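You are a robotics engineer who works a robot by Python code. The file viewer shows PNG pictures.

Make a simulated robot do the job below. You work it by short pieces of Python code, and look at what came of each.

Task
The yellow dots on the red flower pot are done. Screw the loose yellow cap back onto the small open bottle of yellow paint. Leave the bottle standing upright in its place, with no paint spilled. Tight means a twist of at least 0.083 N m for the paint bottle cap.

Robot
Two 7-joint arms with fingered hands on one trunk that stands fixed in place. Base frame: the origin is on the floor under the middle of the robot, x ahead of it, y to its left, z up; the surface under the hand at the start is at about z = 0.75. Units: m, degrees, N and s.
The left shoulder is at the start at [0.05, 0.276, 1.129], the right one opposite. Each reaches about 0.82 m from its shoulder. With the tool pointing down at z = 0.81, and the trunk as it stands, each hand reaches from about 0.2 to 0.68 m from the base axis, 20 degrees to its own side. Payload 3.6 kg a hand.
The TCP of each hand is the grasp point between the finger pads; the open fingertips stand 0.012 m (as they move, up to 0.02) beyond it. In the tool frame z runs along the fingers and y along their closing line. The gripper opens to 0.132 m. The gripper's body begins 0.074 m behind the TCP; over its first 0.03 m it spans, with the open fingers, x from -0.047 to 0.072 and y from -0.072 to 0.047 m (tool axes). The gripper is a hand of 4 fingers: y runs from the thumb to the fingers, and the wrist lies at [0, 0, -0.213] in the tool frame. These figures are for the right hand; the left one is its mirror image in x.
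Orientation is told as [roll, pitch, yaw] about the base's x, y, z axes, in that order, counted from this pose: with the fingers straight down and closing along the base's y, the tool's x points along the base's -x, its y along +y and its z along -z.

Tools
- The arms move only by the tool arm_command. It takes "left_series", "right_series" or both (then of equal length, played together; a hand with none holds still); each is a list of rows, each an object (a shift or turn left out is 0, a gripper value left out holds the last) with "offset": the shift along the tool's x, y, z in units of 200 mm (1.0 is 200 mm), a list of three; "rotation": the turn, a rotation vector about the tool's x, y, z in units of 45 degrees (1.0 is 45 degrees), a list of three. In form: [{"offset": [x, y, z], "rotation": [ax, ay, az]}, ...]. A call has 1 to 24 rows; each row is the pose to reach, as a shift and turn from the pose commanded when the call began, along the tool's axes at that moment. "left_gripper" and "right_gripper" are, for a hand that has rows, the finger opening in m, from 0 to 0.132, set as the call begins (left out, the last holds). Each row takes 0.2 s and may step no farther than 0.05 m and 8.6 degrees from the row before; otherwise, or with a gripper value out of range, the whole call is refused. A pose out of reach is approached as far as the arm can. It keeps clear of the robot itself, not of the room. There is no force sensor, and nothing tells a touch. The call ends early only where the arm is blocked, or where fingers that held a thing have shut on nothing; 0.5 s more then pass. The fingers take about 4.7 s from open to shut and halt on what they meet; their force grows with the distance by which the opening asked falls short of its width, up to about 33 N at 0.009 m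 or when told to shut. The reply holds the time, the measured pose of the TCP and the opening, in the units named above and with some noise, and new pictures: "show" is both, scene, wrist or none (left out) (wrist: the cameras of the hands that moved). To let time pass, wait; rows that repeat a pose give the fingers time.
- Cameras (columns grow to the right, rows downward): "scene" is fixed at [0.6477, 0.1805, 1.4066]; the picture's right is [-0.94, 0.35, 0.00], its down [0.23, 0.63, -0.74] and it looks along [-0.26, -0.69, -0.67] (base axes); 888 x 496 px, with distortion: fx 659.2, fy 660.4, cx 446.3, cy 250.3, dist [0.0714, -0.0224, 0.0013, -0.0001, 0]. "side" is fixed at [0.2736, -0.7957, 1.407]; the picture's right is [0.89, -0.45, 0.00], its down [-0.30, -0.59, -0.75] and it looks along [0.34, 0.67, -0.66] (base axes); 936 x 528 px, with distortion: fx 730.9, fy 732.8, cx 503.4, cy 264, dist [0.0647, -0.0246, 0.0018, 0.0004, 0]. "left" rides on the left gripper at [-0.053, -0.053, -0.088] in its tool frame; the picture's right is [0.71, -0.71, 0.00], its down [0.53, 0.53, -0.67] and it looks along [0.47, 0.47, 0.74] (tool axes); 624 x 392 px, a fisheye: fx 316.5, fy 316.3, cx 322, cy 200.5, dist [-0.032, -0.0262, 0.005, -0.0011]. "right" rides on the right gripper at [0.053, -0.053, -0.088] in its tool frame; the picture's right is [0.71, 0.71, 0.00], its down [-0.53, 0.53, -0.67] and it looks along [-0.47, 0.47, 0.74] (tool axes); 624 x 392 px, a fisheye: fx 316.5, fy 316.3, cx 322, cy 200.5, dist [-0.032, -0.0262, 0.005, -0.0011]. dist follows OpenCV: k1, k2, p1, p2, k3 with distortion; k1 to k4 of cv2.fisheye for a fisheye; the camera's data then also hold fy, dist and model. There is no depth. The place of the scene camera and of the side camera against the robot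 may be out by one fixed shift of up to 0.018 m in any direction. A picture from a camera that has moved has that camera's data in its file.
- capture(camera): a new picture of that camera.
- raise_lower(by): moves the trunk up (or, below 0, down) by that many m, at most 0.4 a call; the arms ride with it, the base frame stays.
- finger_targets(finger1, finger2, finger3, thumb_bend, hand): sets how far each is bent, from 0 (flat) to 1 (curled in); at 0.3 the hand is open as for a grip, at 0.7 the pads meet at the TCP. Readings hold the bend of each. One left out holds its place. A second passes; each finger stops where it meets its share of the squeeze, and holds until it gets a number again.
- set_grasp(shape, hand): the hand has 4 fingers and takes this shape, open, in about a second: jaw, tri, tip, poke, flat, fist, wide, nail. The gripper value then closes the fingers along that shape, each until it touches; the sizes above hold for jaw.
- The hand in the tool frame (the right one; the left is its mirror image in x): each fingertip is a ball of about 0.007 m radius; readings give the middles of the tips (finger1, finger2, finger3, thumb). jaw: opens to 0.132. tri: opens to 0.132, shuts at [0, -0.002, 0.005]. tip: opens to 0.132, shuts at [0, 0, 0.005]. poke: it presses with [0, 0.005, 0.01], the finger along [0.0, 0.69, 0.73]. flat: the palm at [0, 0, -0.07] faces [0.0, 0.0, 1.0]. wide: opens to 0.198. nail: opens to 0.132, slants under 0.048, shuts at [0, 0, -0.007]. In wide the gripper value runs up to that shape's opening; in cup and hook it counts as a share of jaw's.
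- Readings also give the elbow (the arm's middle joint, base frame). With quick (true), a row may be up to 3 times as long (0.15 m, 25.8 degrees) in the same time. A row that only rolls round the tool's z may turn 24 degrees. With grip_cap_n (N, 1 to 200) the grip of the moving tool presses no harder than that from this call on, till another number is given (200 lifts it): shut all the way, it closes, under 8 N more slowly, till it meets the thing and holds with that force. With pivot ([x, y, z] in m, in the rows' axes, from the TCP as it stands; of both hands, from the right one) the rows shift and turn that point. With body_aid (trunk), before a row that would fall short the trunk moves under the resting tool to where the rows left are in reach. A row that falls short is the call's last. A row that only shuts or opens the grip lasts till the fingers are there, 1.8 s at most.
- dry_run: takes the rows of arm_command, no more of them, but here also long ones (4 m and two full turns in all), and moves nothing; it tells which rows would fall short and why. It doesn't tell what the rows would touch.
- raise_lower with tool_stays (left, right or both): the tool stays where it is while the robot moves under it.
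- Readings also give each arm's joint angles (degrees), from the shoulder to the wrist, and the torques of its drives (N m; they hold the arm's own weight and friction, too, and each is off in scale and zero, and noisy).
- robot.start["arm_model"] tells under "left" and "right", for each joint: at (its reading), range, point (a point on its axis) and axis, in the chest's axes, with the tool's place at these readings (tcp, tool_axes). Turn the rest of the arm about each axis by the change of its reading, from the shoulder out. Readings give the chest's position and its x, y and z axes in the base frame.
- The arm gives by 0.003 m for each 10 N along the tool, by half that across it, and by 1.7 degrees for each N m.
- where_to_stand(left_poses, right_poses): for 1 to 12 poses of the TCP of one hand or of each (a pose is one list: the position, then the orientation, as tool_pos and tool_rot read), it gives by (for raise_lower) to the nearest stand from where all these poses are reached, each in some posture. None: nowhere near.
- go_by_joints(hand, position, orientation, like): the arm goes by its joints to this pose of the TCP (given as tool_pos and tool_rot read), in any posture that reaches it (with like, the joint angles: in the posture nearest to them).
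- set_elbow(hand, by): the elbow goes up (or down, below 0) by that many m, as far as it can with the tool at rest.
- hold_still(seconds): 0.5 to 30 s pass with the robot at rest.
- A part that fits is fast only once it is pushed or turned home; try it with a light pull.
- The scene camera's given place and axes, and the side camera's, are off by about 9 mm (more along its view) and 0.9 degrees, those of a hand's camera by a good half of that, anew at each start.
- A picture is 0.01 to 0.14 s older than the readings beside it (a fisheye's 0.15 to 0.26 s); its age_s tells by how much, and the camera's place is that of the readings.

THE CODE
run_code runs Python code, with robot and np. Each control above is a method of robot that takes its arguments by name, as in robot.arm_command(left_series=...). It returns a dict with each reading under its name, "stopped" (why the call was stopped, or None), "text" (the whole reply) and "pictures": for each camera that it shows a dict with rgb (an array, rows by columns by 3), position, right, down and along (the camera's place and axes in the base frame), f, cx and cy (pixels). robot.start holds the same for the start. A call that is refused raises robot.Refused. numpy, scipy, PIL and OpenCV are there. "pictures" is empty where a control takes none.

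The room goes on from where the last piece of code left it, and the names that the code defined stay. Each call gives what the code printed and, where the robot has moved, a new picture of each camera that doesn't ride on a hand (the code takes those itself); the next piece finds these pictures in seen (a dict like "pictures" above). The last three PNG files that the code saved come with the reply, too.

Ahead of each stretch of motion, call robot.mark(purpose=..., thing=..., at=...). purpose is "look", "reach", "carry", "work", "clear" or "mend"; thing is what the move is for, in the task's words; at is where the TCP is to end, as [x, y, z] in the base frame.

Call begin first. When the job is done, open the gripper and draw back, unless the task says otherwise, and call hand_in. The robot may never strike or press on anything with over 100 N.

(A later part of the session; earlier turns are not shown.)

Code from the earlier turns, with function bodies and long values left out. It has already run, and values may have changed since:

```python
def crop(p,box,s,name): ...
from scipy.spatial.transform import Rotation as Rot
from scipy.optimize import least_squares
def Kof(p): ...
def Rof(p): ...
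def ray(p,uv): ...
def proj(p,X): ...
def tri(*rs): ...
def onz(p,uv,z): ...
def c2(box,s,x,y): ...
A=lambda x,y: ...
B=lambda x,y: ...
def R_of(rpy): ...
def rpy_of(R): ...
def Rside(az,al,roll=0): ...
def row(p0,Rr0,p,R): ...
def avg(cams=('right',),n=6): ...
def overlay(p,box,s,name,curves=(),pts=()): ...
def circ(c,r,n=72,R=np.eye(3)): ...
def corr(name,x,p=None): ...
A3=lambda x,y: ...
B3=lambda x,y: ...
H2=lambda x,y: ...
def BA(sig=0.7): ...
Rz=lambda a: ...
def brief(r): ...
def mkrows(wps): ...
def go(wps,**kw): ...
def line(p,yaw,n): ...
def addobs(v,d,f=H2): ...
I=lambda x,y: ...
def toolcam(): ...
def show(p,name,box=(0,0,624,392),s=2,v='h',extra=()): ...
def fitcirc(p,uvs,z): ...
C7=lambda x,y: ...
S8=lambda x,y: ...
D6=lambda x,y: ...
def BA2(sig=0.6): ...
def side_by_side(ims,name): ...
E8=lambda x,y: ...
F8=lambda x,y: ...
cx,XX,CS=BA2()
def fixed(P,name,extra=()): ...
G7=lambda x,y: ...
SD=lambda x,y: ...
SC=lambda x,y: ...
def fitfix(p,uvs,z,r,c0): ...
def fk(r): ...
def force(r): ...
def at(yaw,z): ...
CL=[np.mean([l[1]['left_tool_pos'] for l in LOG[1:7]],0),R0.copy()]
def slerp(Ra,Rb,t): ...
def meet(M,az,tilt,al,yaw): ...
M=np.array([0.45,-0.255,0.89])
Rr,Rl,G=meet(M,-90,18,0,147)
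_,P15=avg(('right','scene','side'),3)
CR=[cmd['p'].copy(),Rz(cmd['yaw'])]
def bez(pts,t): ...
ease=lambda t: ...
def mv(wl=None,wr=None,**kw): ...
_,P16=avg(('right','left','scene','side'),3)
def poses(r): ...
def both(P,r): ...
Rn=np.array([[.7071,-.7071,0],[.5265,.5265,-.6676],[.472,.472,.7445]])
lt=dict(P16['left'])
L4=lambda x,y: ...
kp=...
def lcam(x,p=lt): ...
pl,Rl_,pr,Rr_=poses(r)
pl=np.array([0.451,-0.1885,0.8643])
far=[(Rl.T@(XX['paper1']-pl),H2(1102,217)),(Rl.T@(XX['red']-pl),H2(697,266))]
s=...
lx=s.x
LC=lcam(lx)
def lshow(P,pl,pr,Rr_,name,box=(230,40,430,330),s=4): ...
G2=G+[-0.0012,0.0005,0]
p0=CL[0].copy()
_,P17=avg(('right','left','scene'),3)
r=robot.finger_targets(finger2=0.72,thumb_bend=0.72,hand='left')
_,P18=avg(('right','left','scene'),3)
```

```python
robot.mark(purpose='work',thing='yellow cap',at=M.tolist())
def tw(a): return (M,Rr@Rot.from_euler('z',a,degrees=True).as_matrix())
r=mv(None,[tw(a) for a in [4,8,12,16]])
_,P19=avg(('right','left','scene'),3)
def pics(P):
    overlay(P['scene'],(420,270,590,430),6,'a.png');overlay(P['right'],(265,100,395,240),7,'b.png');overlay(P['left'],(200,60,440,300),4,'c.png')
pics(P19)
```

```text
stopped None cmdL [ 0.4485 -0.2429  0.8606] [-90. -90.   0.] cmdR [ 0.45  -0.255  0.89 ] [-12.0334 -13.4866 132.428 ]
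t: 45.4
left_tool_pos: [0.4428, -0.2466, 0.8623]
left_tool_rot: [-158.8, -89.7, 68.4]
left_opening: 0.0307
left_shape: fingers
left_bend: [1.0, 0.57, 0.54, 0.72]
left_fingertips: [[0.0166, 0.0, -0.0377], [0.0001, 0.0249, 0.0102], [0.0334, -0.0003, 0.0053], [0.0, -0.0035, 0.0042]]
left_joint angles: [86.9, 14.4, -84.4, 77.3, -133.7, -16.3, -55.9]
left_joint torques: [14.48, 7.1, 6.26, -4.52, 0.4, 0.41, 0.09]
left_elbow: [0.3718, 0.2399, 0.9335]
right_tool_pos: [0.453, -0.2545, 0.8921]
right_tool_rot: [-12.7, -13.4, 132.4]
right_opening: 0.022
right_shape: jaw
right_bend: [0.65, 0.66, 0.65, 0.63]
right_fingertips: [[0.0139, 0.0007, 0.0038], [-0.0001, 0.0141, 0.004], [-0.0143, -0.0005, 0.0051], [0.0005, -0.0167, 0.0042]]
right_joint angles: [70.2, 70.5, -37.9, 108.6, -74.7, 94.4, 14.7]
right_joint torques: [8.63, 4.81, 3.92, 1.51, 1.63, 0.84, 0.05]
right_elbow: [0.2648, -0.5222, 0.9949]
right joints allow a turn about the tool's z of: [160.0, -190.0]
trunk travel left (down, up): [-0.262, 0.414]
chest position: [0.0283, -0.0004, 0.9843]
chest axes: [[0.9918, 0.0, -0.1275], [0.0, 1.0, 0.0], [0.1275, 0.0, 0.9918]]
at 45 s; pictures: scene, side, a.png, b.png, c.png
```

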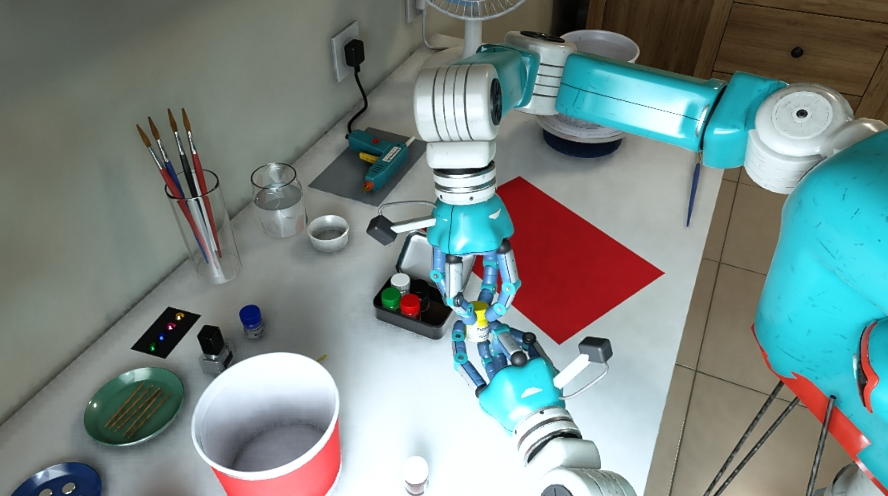

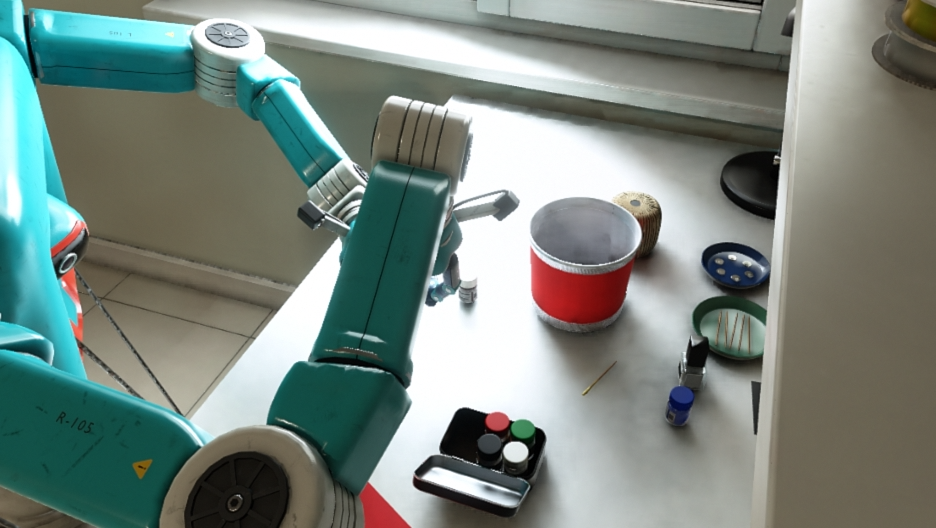

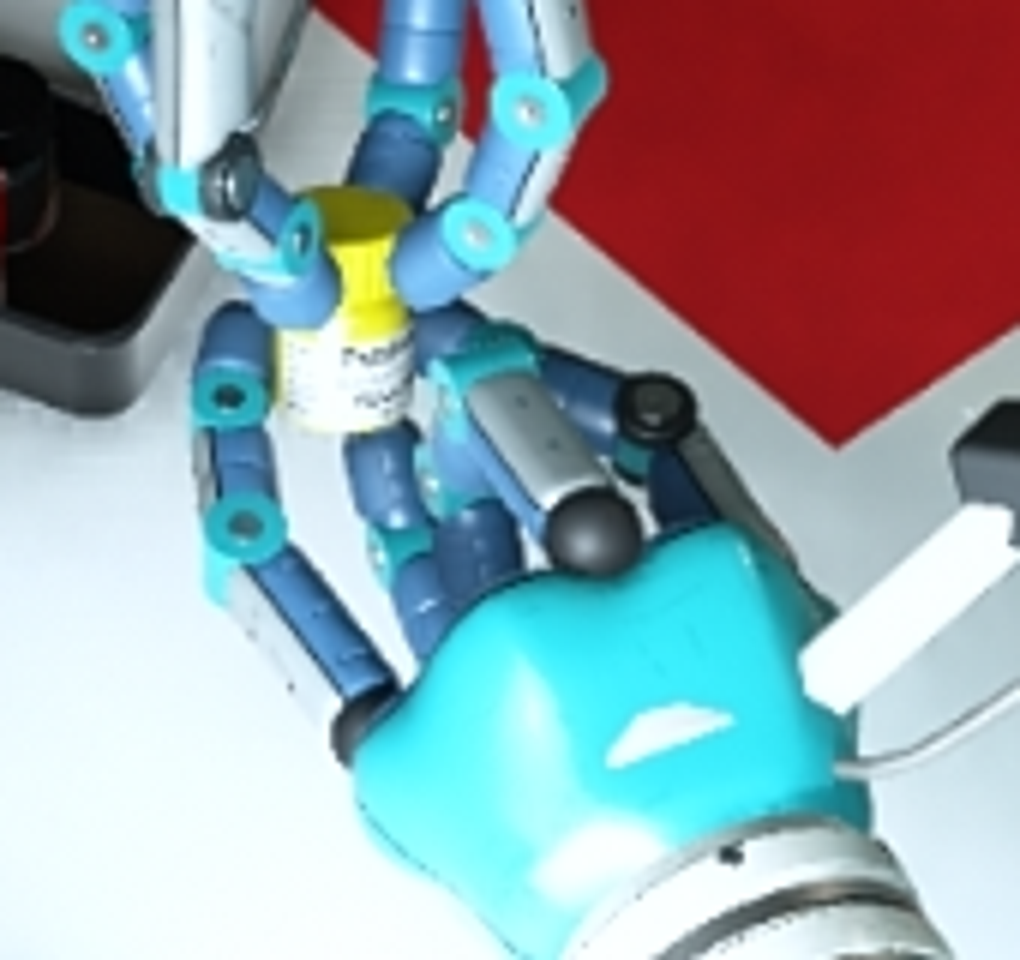

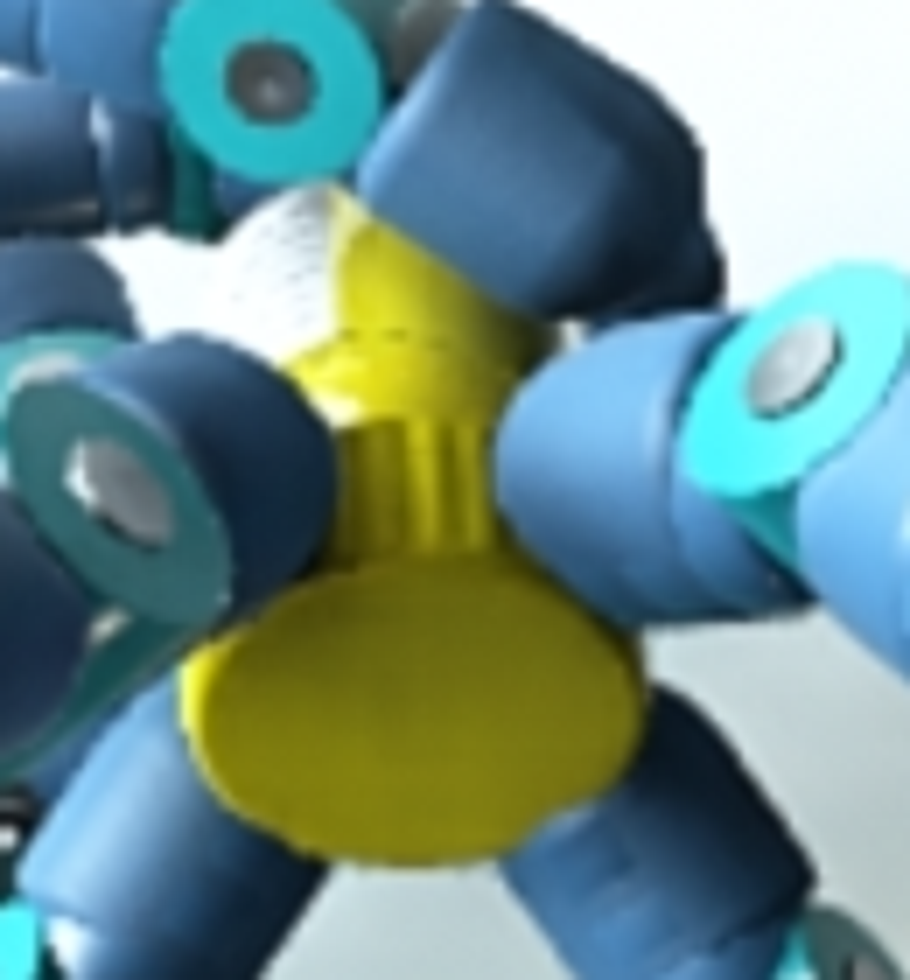

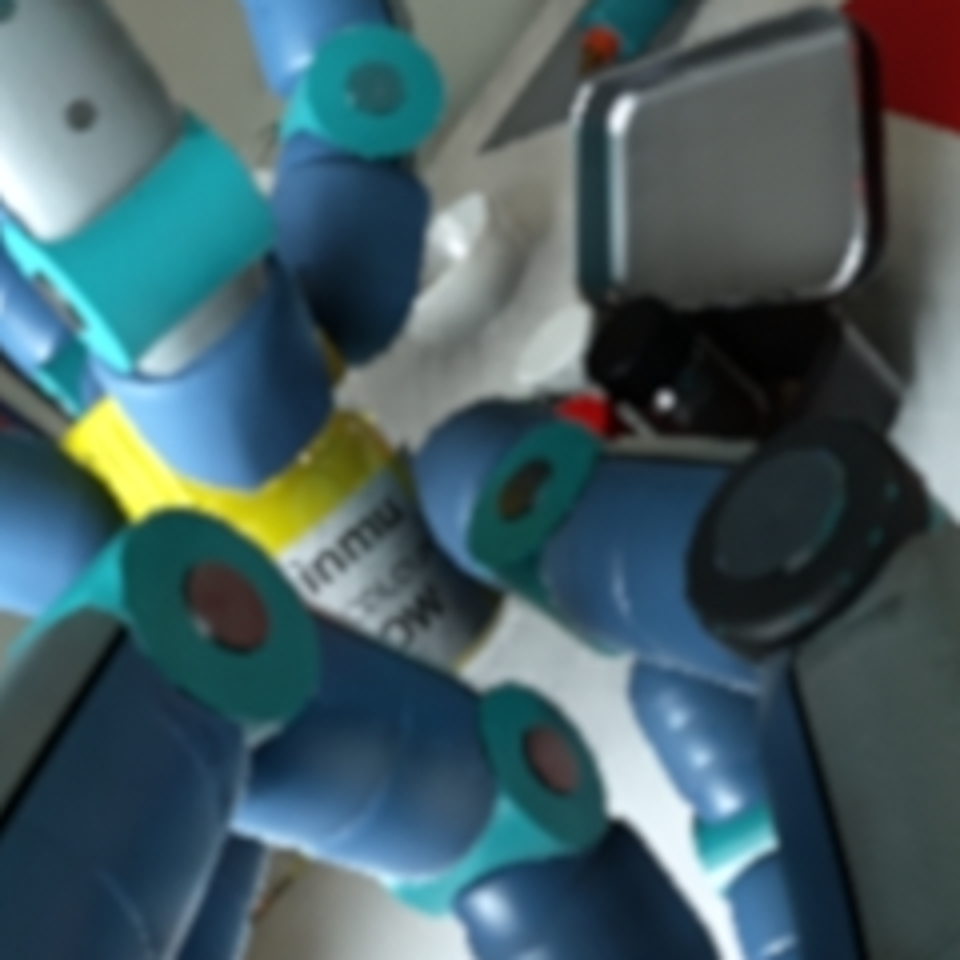

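```python
p0=CL[0].copy()
r=mv([(p0+np.array([-0.004,0,0])*t,Rl) for t in [0.4,0.8,1,1,1]],[tw(a) for a in [16,19,23,27,30]],grip_cap_n=30)
_,P20=avg(('right','left','scene'),3); pics(P20)
```

```text
stopped None cmdL [ 0.4445 -0.2429  0.8606] [-90. -90.   0.] cmdR [ 0.45  -0.255  0.89 ] [ -8.3912 -15.982  118.18  ]
t: 46.9
left_tool_pos: [0.4427, -0.2439, 0.8619]
left_tool_rot: [-110.3, -89.9, 20.2]
left_opening: 0.0328
left_shape: fingers
left_bend: [1.0, 0.59, 0.54, 0.69]
left_fingertips: [[0.0166, 0.0, -0.0377], [0.0001, 0.0223, 0.0083], [0.0334, -0.0003, 0.0053], [0.0002, -0.0089, 0.0046]]
left_joint angles: [86.3, 14.7, -83.7, 78.1, -133.6, -15.1, -56.6]
left_joint torques: [14.92, 3.57, 5.91, -0.71, 0.03, -0.64, 0.04]
left_elbow: [0.3698, 0.2434, 0.9317]
right_tool_pos: [0.4505, -0.2546, 0.8898]
right_tool_rot: [-8.7, -16.1, 118.6]
right_opening: 0.0219
right_shape: jaw
right_bend: [0.65, 0.66, 0.65, 0.63]
right_fingertips: [[0.0139, 0.0007, 0.0038], [-0.0001, 0.0141, 0.004], [-0.0153, -0.0007, 0.0054], [0.0005, -0.0167, 0.0042]]
right_joint angles: [70.9, 71.1, -39.0, 108.8, -73.9, 93.8, 28.4]
right_joint torques: [8.2, 5.91, 4.41, -0.21, -0.08, 0.31, 0.03]
right_elbow: [0.2625, -0.5233, 0.9999]
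left joints allow a turn about the tool's z of: [140.0, -240.0]
right joints allow a turn about the tool's z of: [150.0, -200.0]
trunk travel left (down, up): [-0.262, 0.414]
chest position: [0.0283, -0.0005, 0.9843]
chest axes: [[0.9918, 0.0, -0.1275], [0.0, 1.0, 0.0001], [0.1275, -0.0001, 0.9918]]
at 47 s; pictures: scene, side, a.png, b.png, c.png
```

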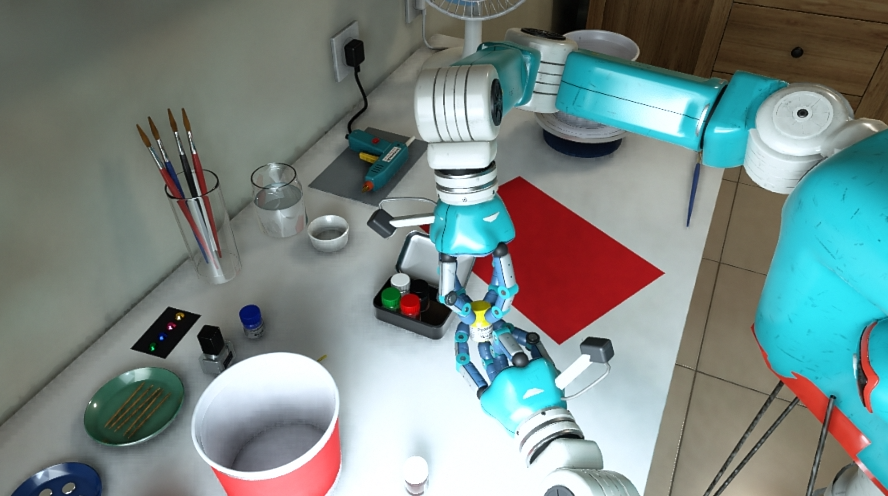

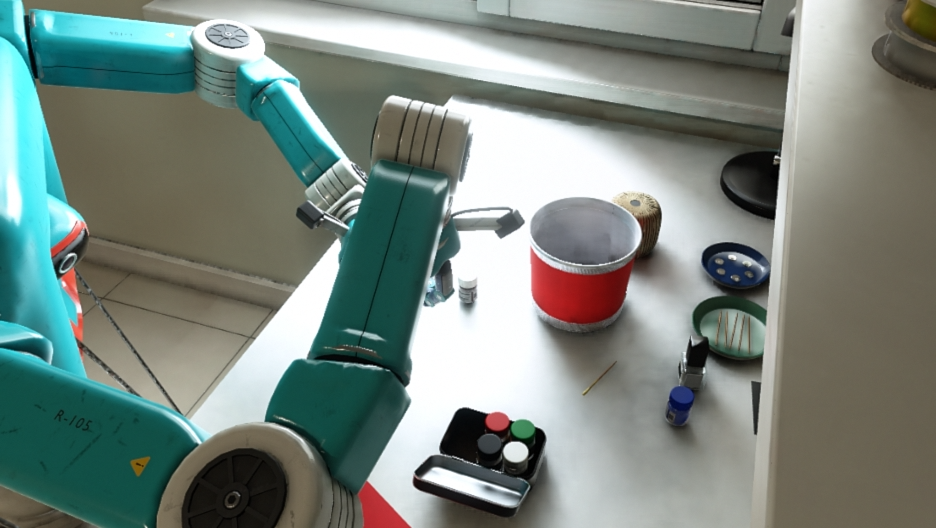

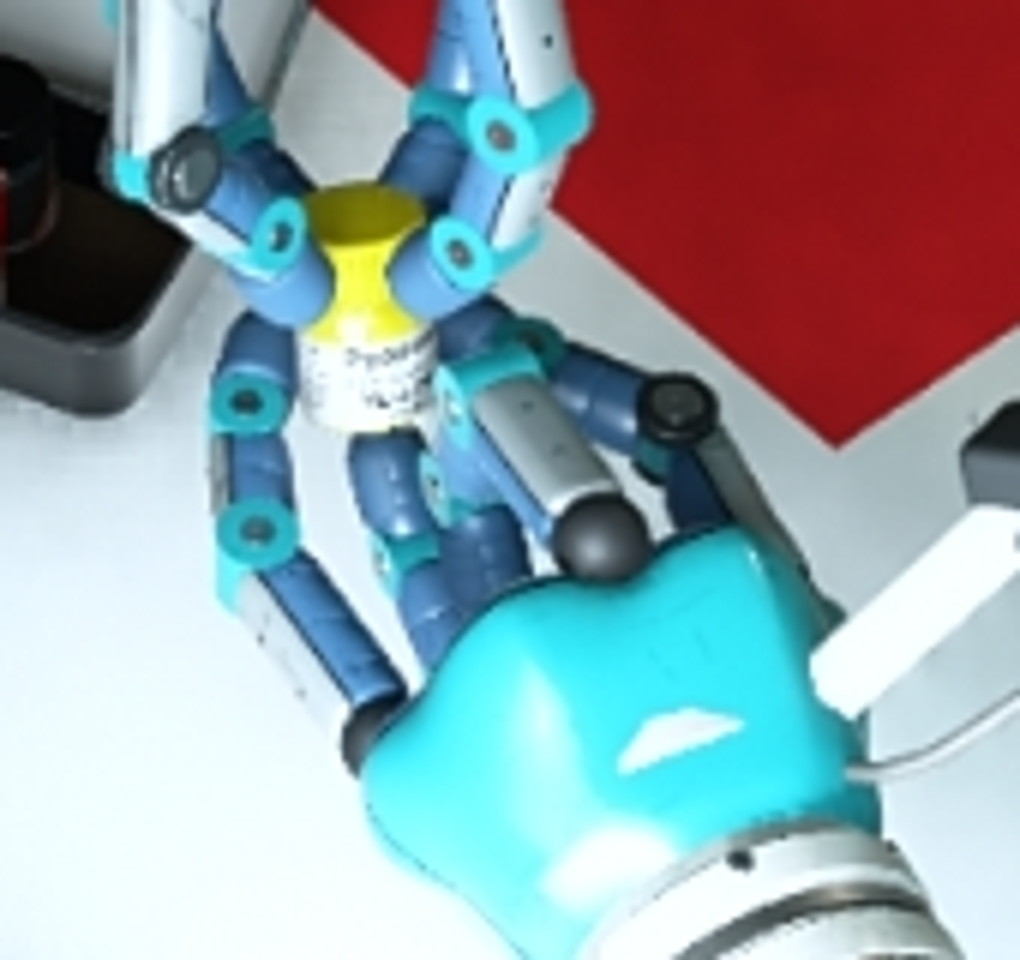

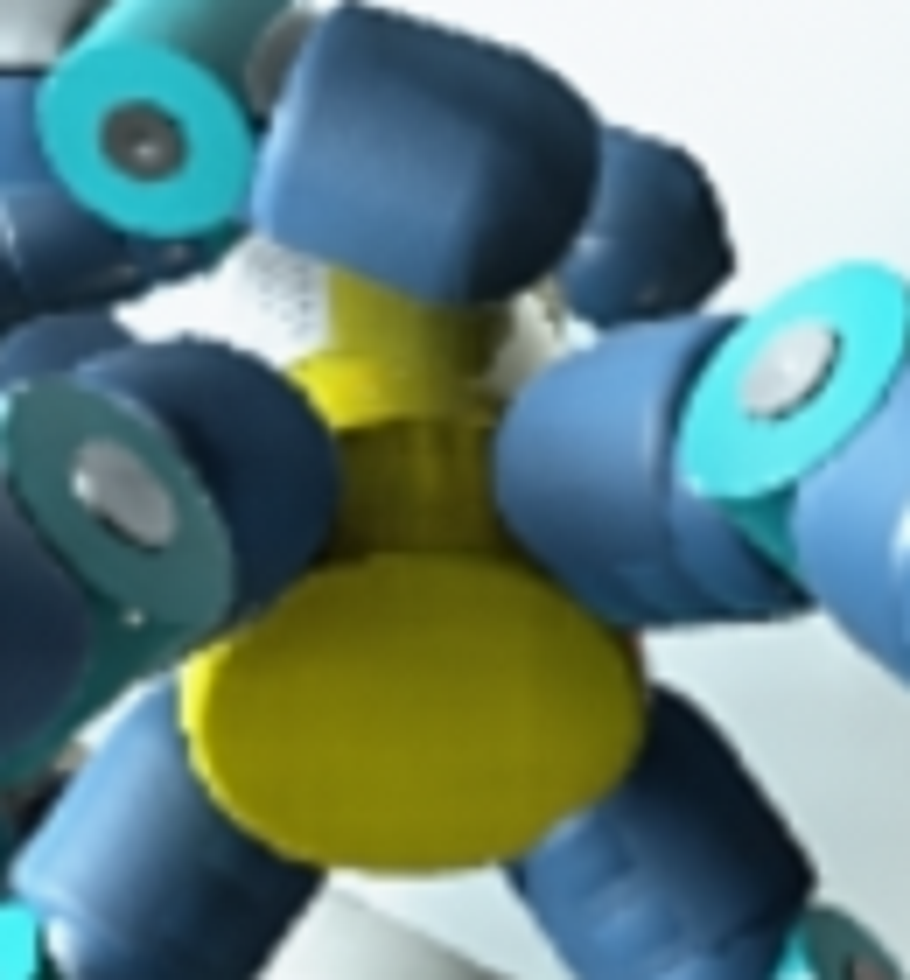

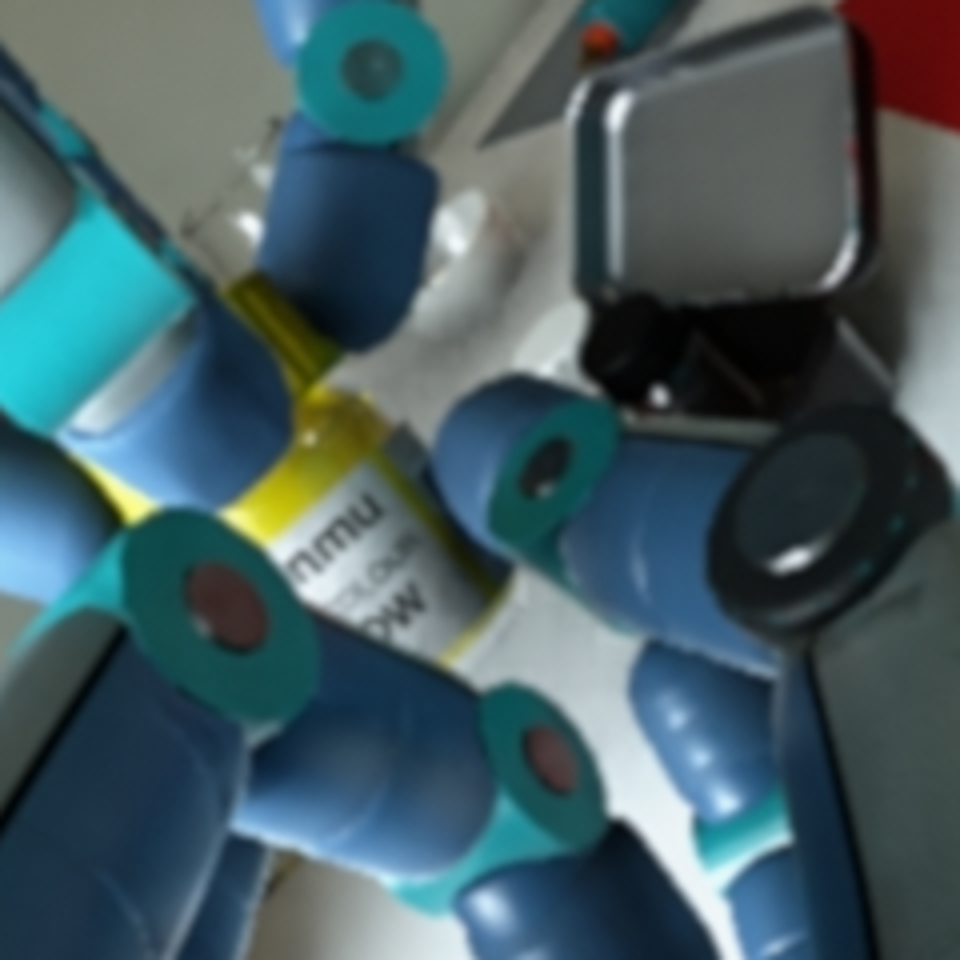

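```python
def short(r):
    for k in ['left_tool_pos','left_bend','left_fingertips','left_joint torques','right_tool_pos','right_tool_rot','right_joint torques']: print(k,r[k])
r=robot.hold_still(seconds=0.5); short(r)
r=robot.finger_targets(finger2=0.85,thumb_bend=0.74,hand='left'); short(r)
_,P21=avg(('right','left','scene'),3); pics(P21)
side_by_side([overlay(P['right'],(290,120,360,190),6,None) for P in (P15,P17,P19,P21)],'a.png')
```

```text
left_tool_pos [0.4419, -0.2456, 0.8616]
left_bend [1.0, 0.59, 0.54, 0.7]
left_fingertips [[0.0166, 0.0, -0.0377], [-0.0002, 0.022, 0.0091], [0.0334, -0.0003, 0.0053], [0.0005, -0.0055, 0.0056]]
left_joint torques [13.9, 4.47, 6.58, -0.88, 0.09, -0.46, 0.01]
right_tool_pos [0.4507, -0.2532, 0.8899]
right_tool_rot [-8.8, -16.1, 118.5]
right_joint torques [8.46, 5.46, 4.22, 0.18, 0.11, 0.35, -0.01]
left_tool_pos [0.4395, -0.2458, 0.8628]
left_bend [1.0, 0.57, 0.54, 0.74]
left_fingertips [[0.0166, 0.0, -0.0377], [0.0001, 0.0241, 0.0103], [0.0334, -0.0003, 0.0053], [-0.0004, -0.0014, 0.0022]]
left_joint torques [13.93, 6.35, 6.76, -2.36, 0.28, -0.26, 0.05]
right_tool_pos [0.4519, -0.2519, 0.8914]
right_tool_rot [-9.0, -16.2, 118.4]
right_joint torques [7.77, 6.01, 3.82, 0.77, 0.49, 0.89, -0.05]
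at 48 s; pictures: scene, side, b.png, c.png, a.png
```

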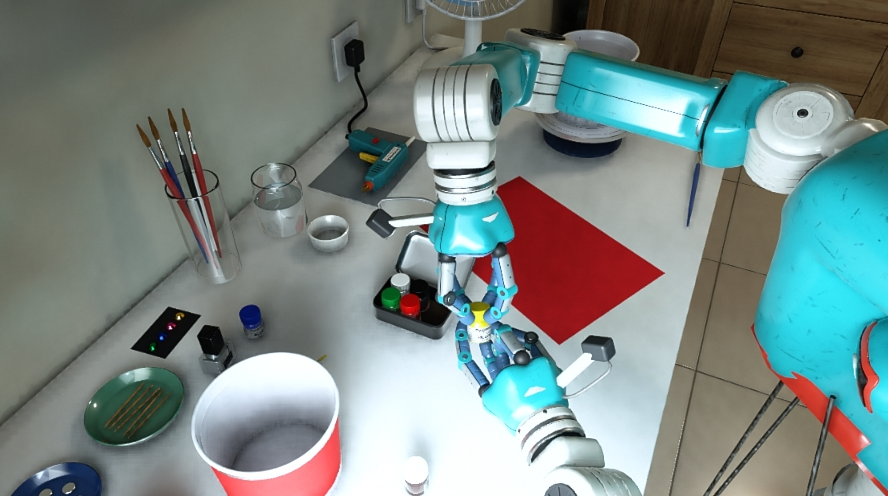

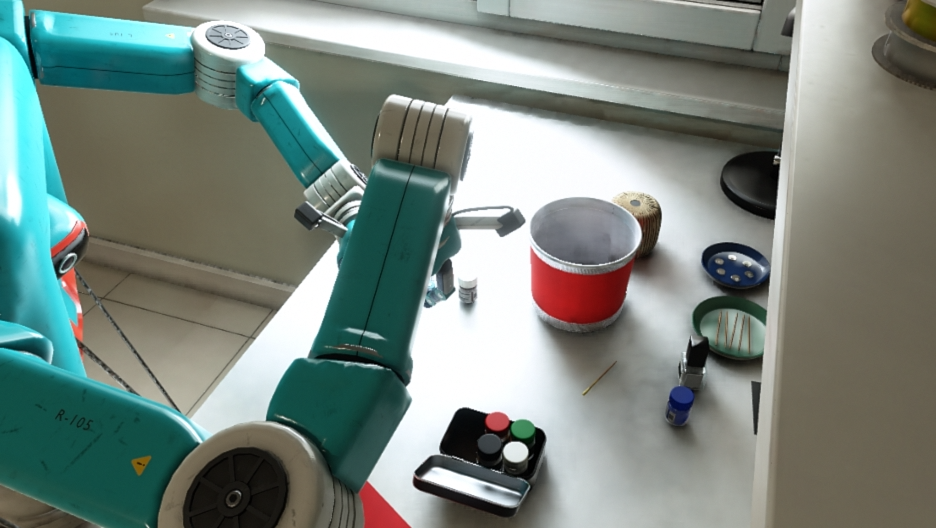

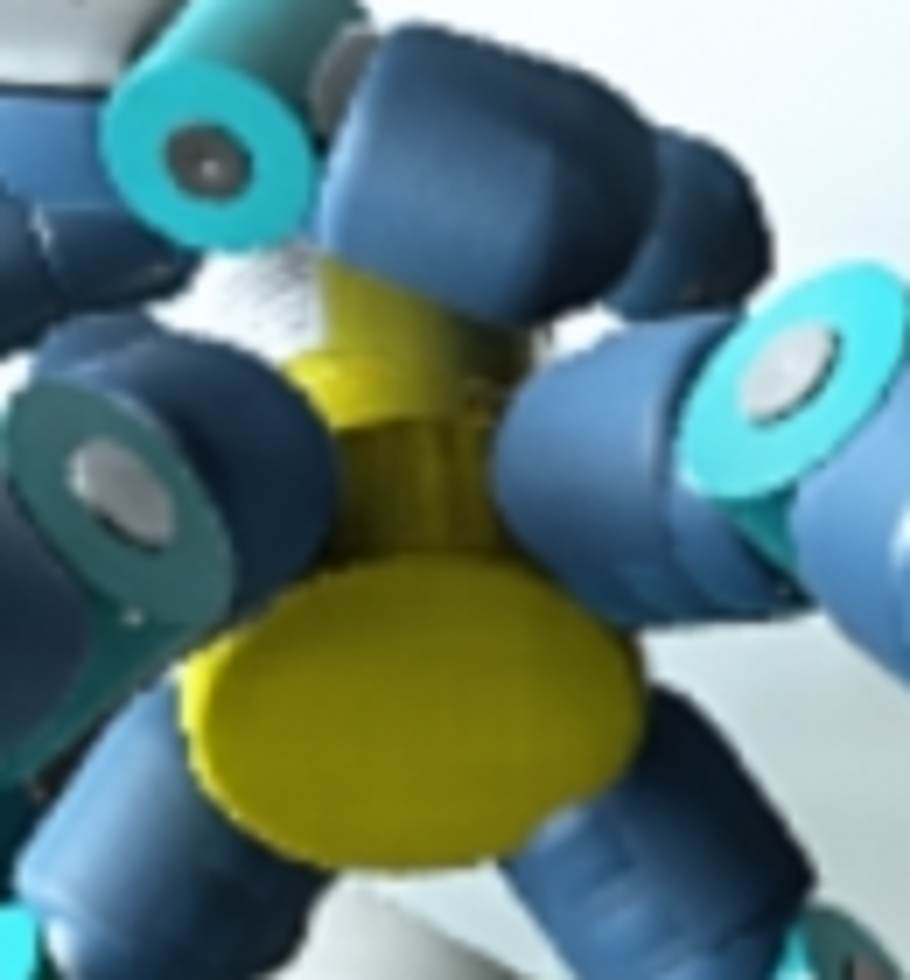

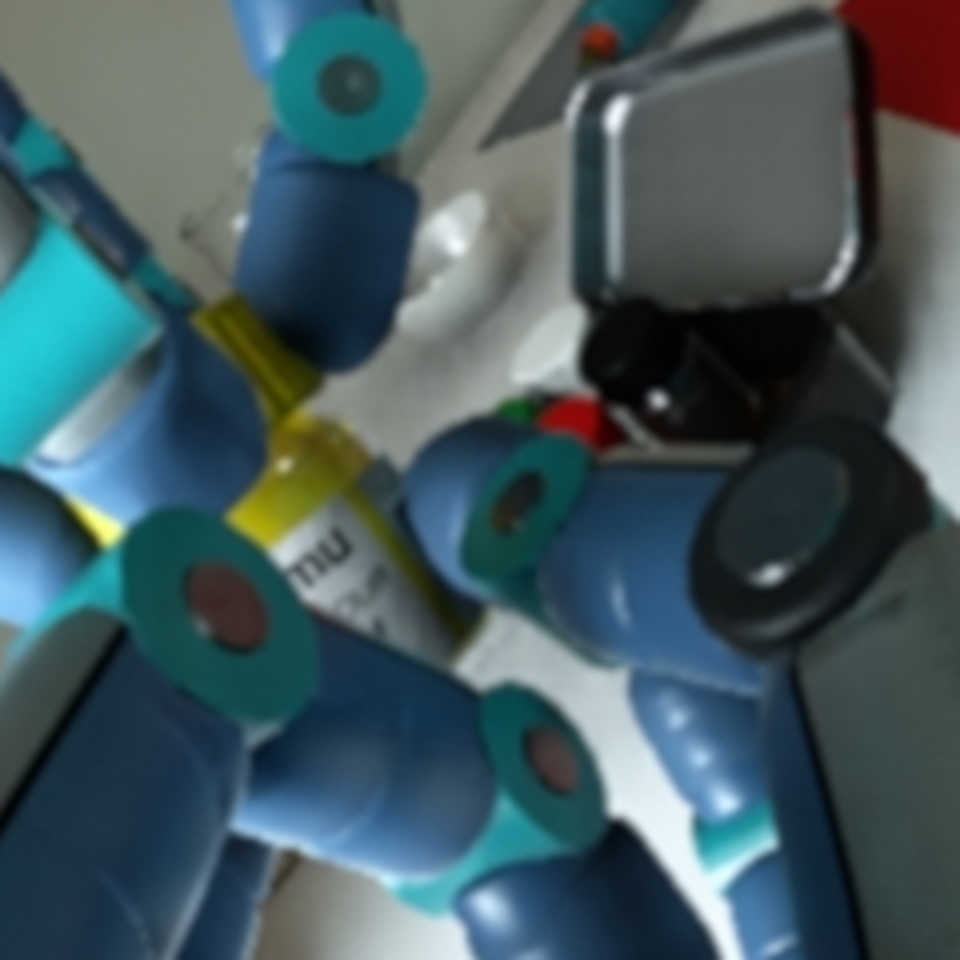

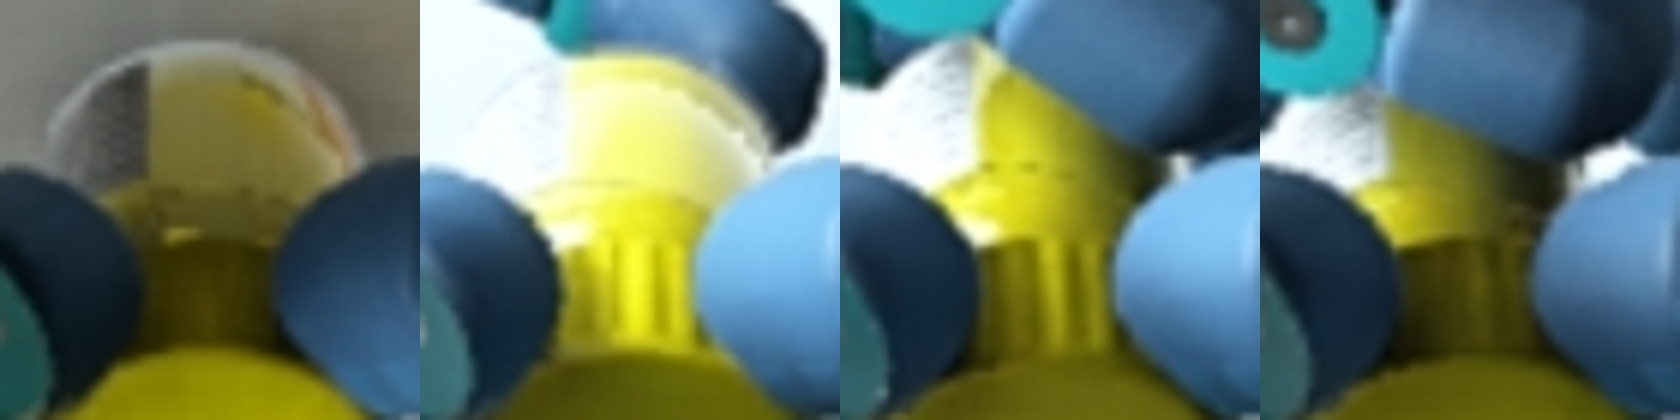

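```python
r=robot.arm_command(right_series=[row(*CR,*tw(a)) for a in [34,39,44]]); CR[:]=tw(44); print(r['stopped']); short(r)
_,P22=avg(('right','left','scene'),3); pics(P22)
side_by_side([overlay(P['right'],(290,120,360,190),6,None) for P in (P17,P19,P21,P22)],'a.png')
```

```text
None
left_tool_pos [0.4417, -0.2451, 0.8612]
left_bend [1.0, 0.6, 0.54, 0.69]
left_fingertips [[0.0166, 0.0, -0.0377], [-0.0003, 0.0207, 0.0102], [0.0334, -0.0003, 0.0053], [0.0002, -0.0061, 0.0041]]
left_joint torques [14.88, 4.99, 5.97, -1.21, 0.15, -0.69, 0.09]
right_tool_pos [0.4509, -0.2509, 0.8908]
right_tool_rot [-4.7, -17.7, 103.9]
right_joint torques [8.01, 5.85, 3.92, -0.27, -0.16, 0.57, 0.04]
at 49 s; pictures: scene, side, b.png, c.png, a.png
```

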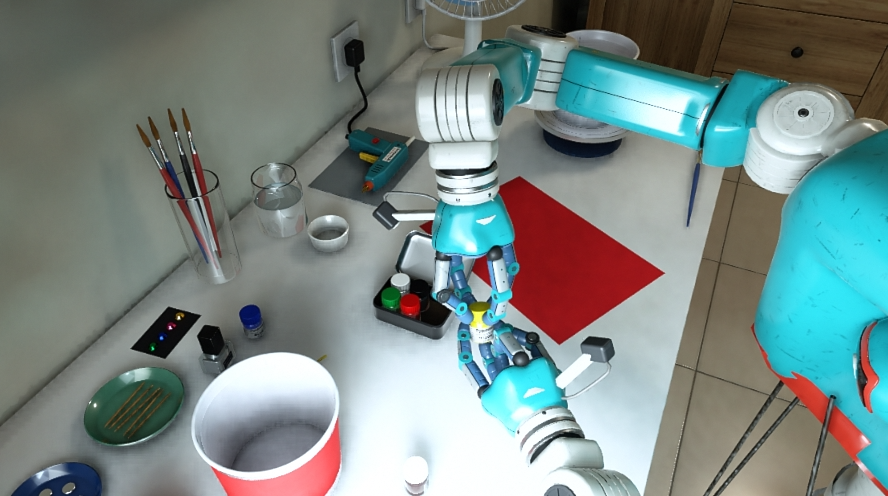

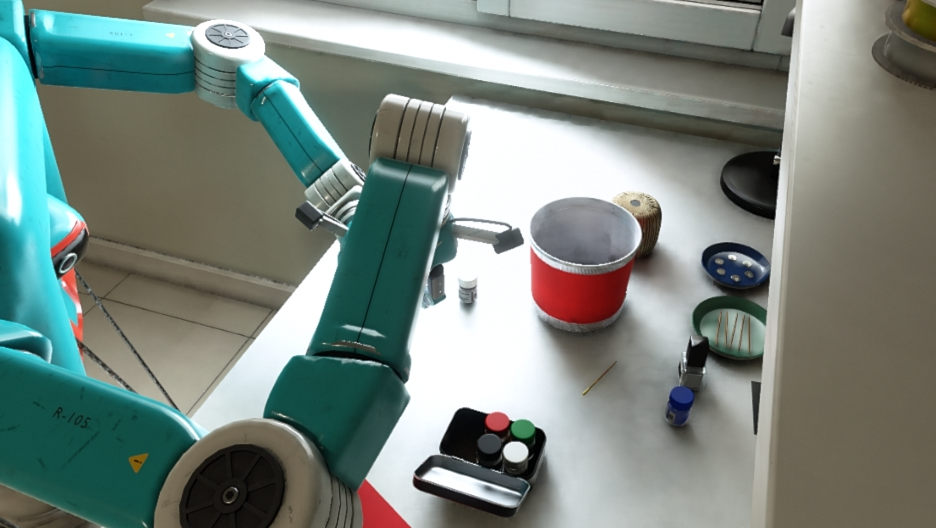

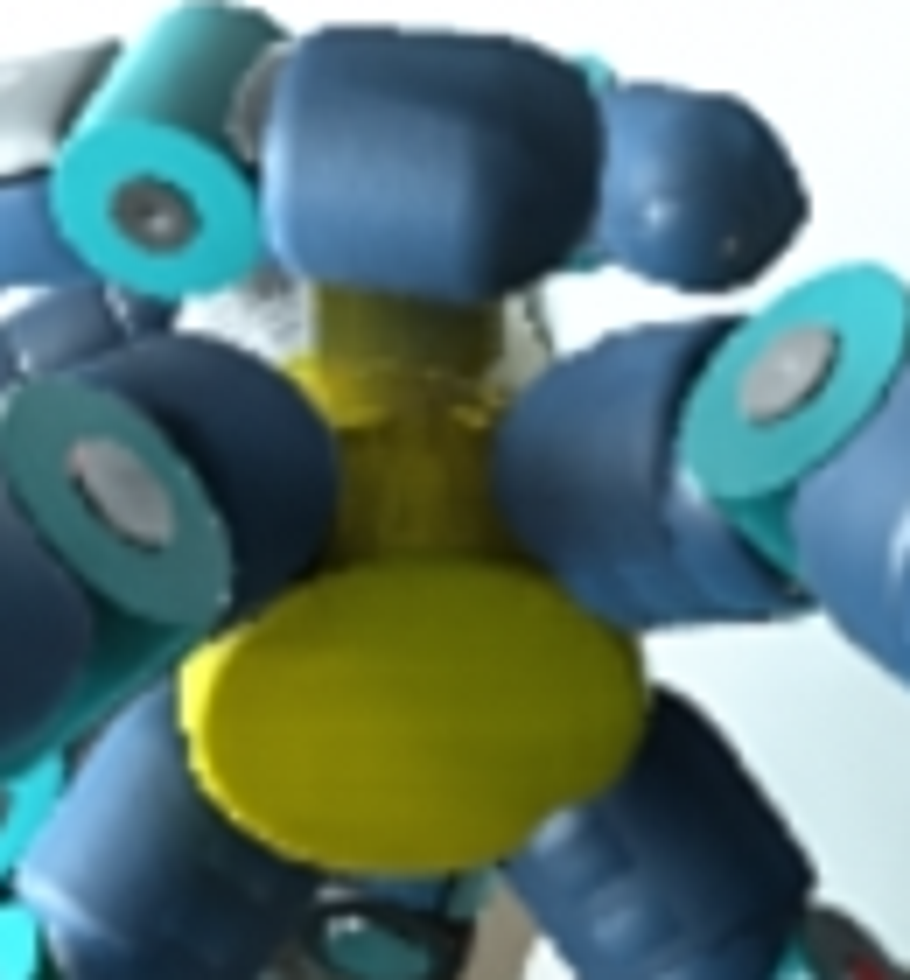

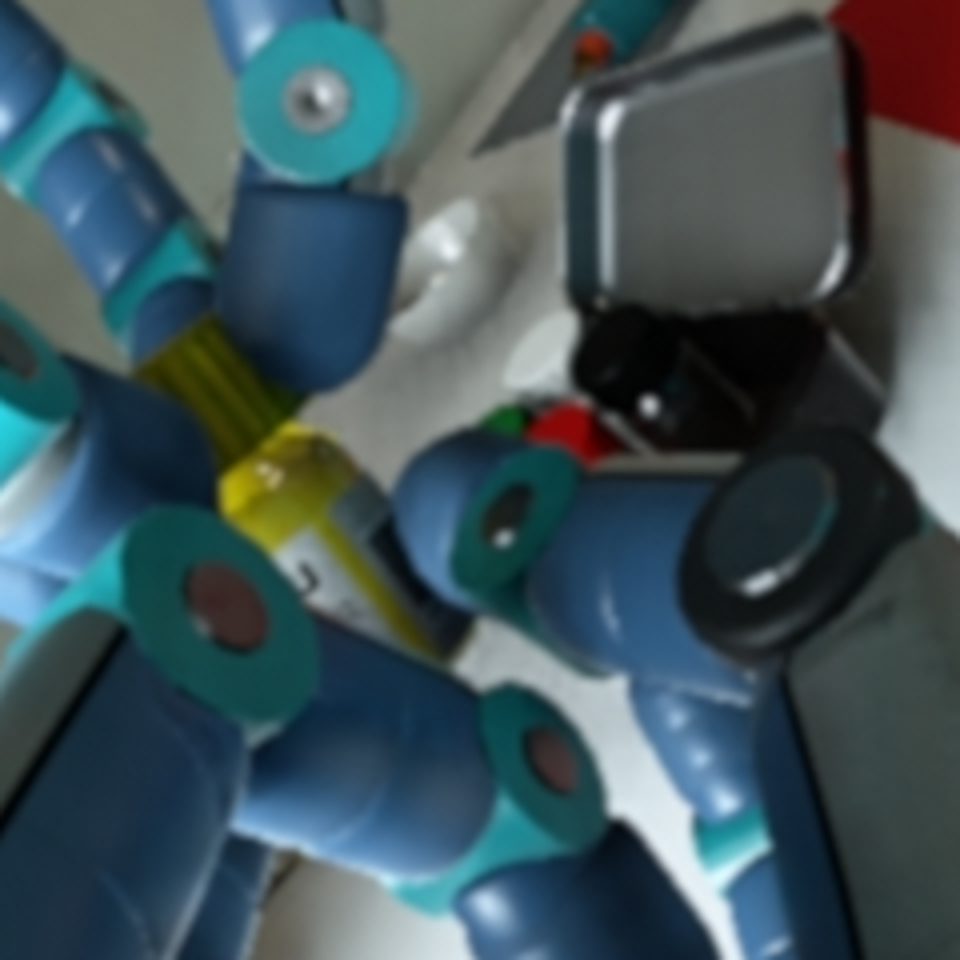

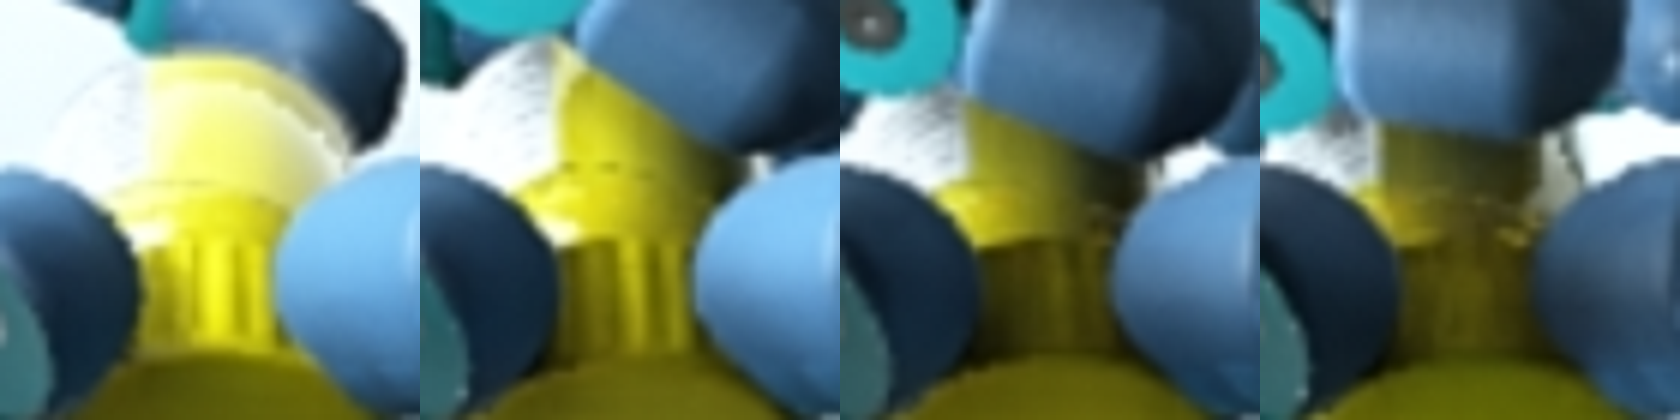

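```python
for nm,uv in {'PIP':(510,420),'DIP':(671,492),'PIPedge':(490,372),'DIPedge':(655,457)}.items():
    o,d=ray(LC,H2(*uv)); print(nm,[o+d*(y-o[1])/d[1] for y in (-0.008,-0.010)])
pl,Rl_,pr,Rr_=poses(r)
print('bottle axis in left frame',[(Rl_.T@(pr+Rr_[:,2]*s-pl)) for s in (0.018,0.027,0.037)])
p=dict(LC);p['rgb']=P22['left']['rgb']; f=lambda X:(X-pl)@Rl_
overlay(p,(150,80,420,350),4,'c.png',curves=[(f(circ(pr+Rr_[:,2]*0.0372,0.0125,R=Rr_)),'cyan'),(f(circ(pr+Rr_[:,2]*0.0185,0.0128,R=Rr_)),'cyan'),(f(circ(pr-Rr_[:,2]*0.0005,0.0123,R=Rr_)),'red')])
overlay(P22['scene'],(430,280,560,400),8,'a.png')
overlay(P22['right'],(170,70,410,270),5,'b.png')
```

```text
PIP [array([-0.0258, -0.008 , -0.0352]), array([-0.0268, -0.01  , -0.0375])]
DIP [array([ 0.0003, -0.008 , -0.0297]), array([-0.0019, -0.01  , -0.0323])]
PIPedge [array([-0.0298, -0.008 , -0.0301]), array([-0.0306, -0.01  , -0.0327])]
DIPedge [array([-0.0027, -0.008 , -0.0252]), array([-0.0048, -0.01  , -0.0279])]
bottle axis in left frame [array([-0.0125,  0.0093,  0.0001]), array([-0.004 ,  0.0094, -0.0027]), array([ 0.0055,  0.0095, -0.0058])]
at 49 s; pictures: c.png, a.png, b.png
```

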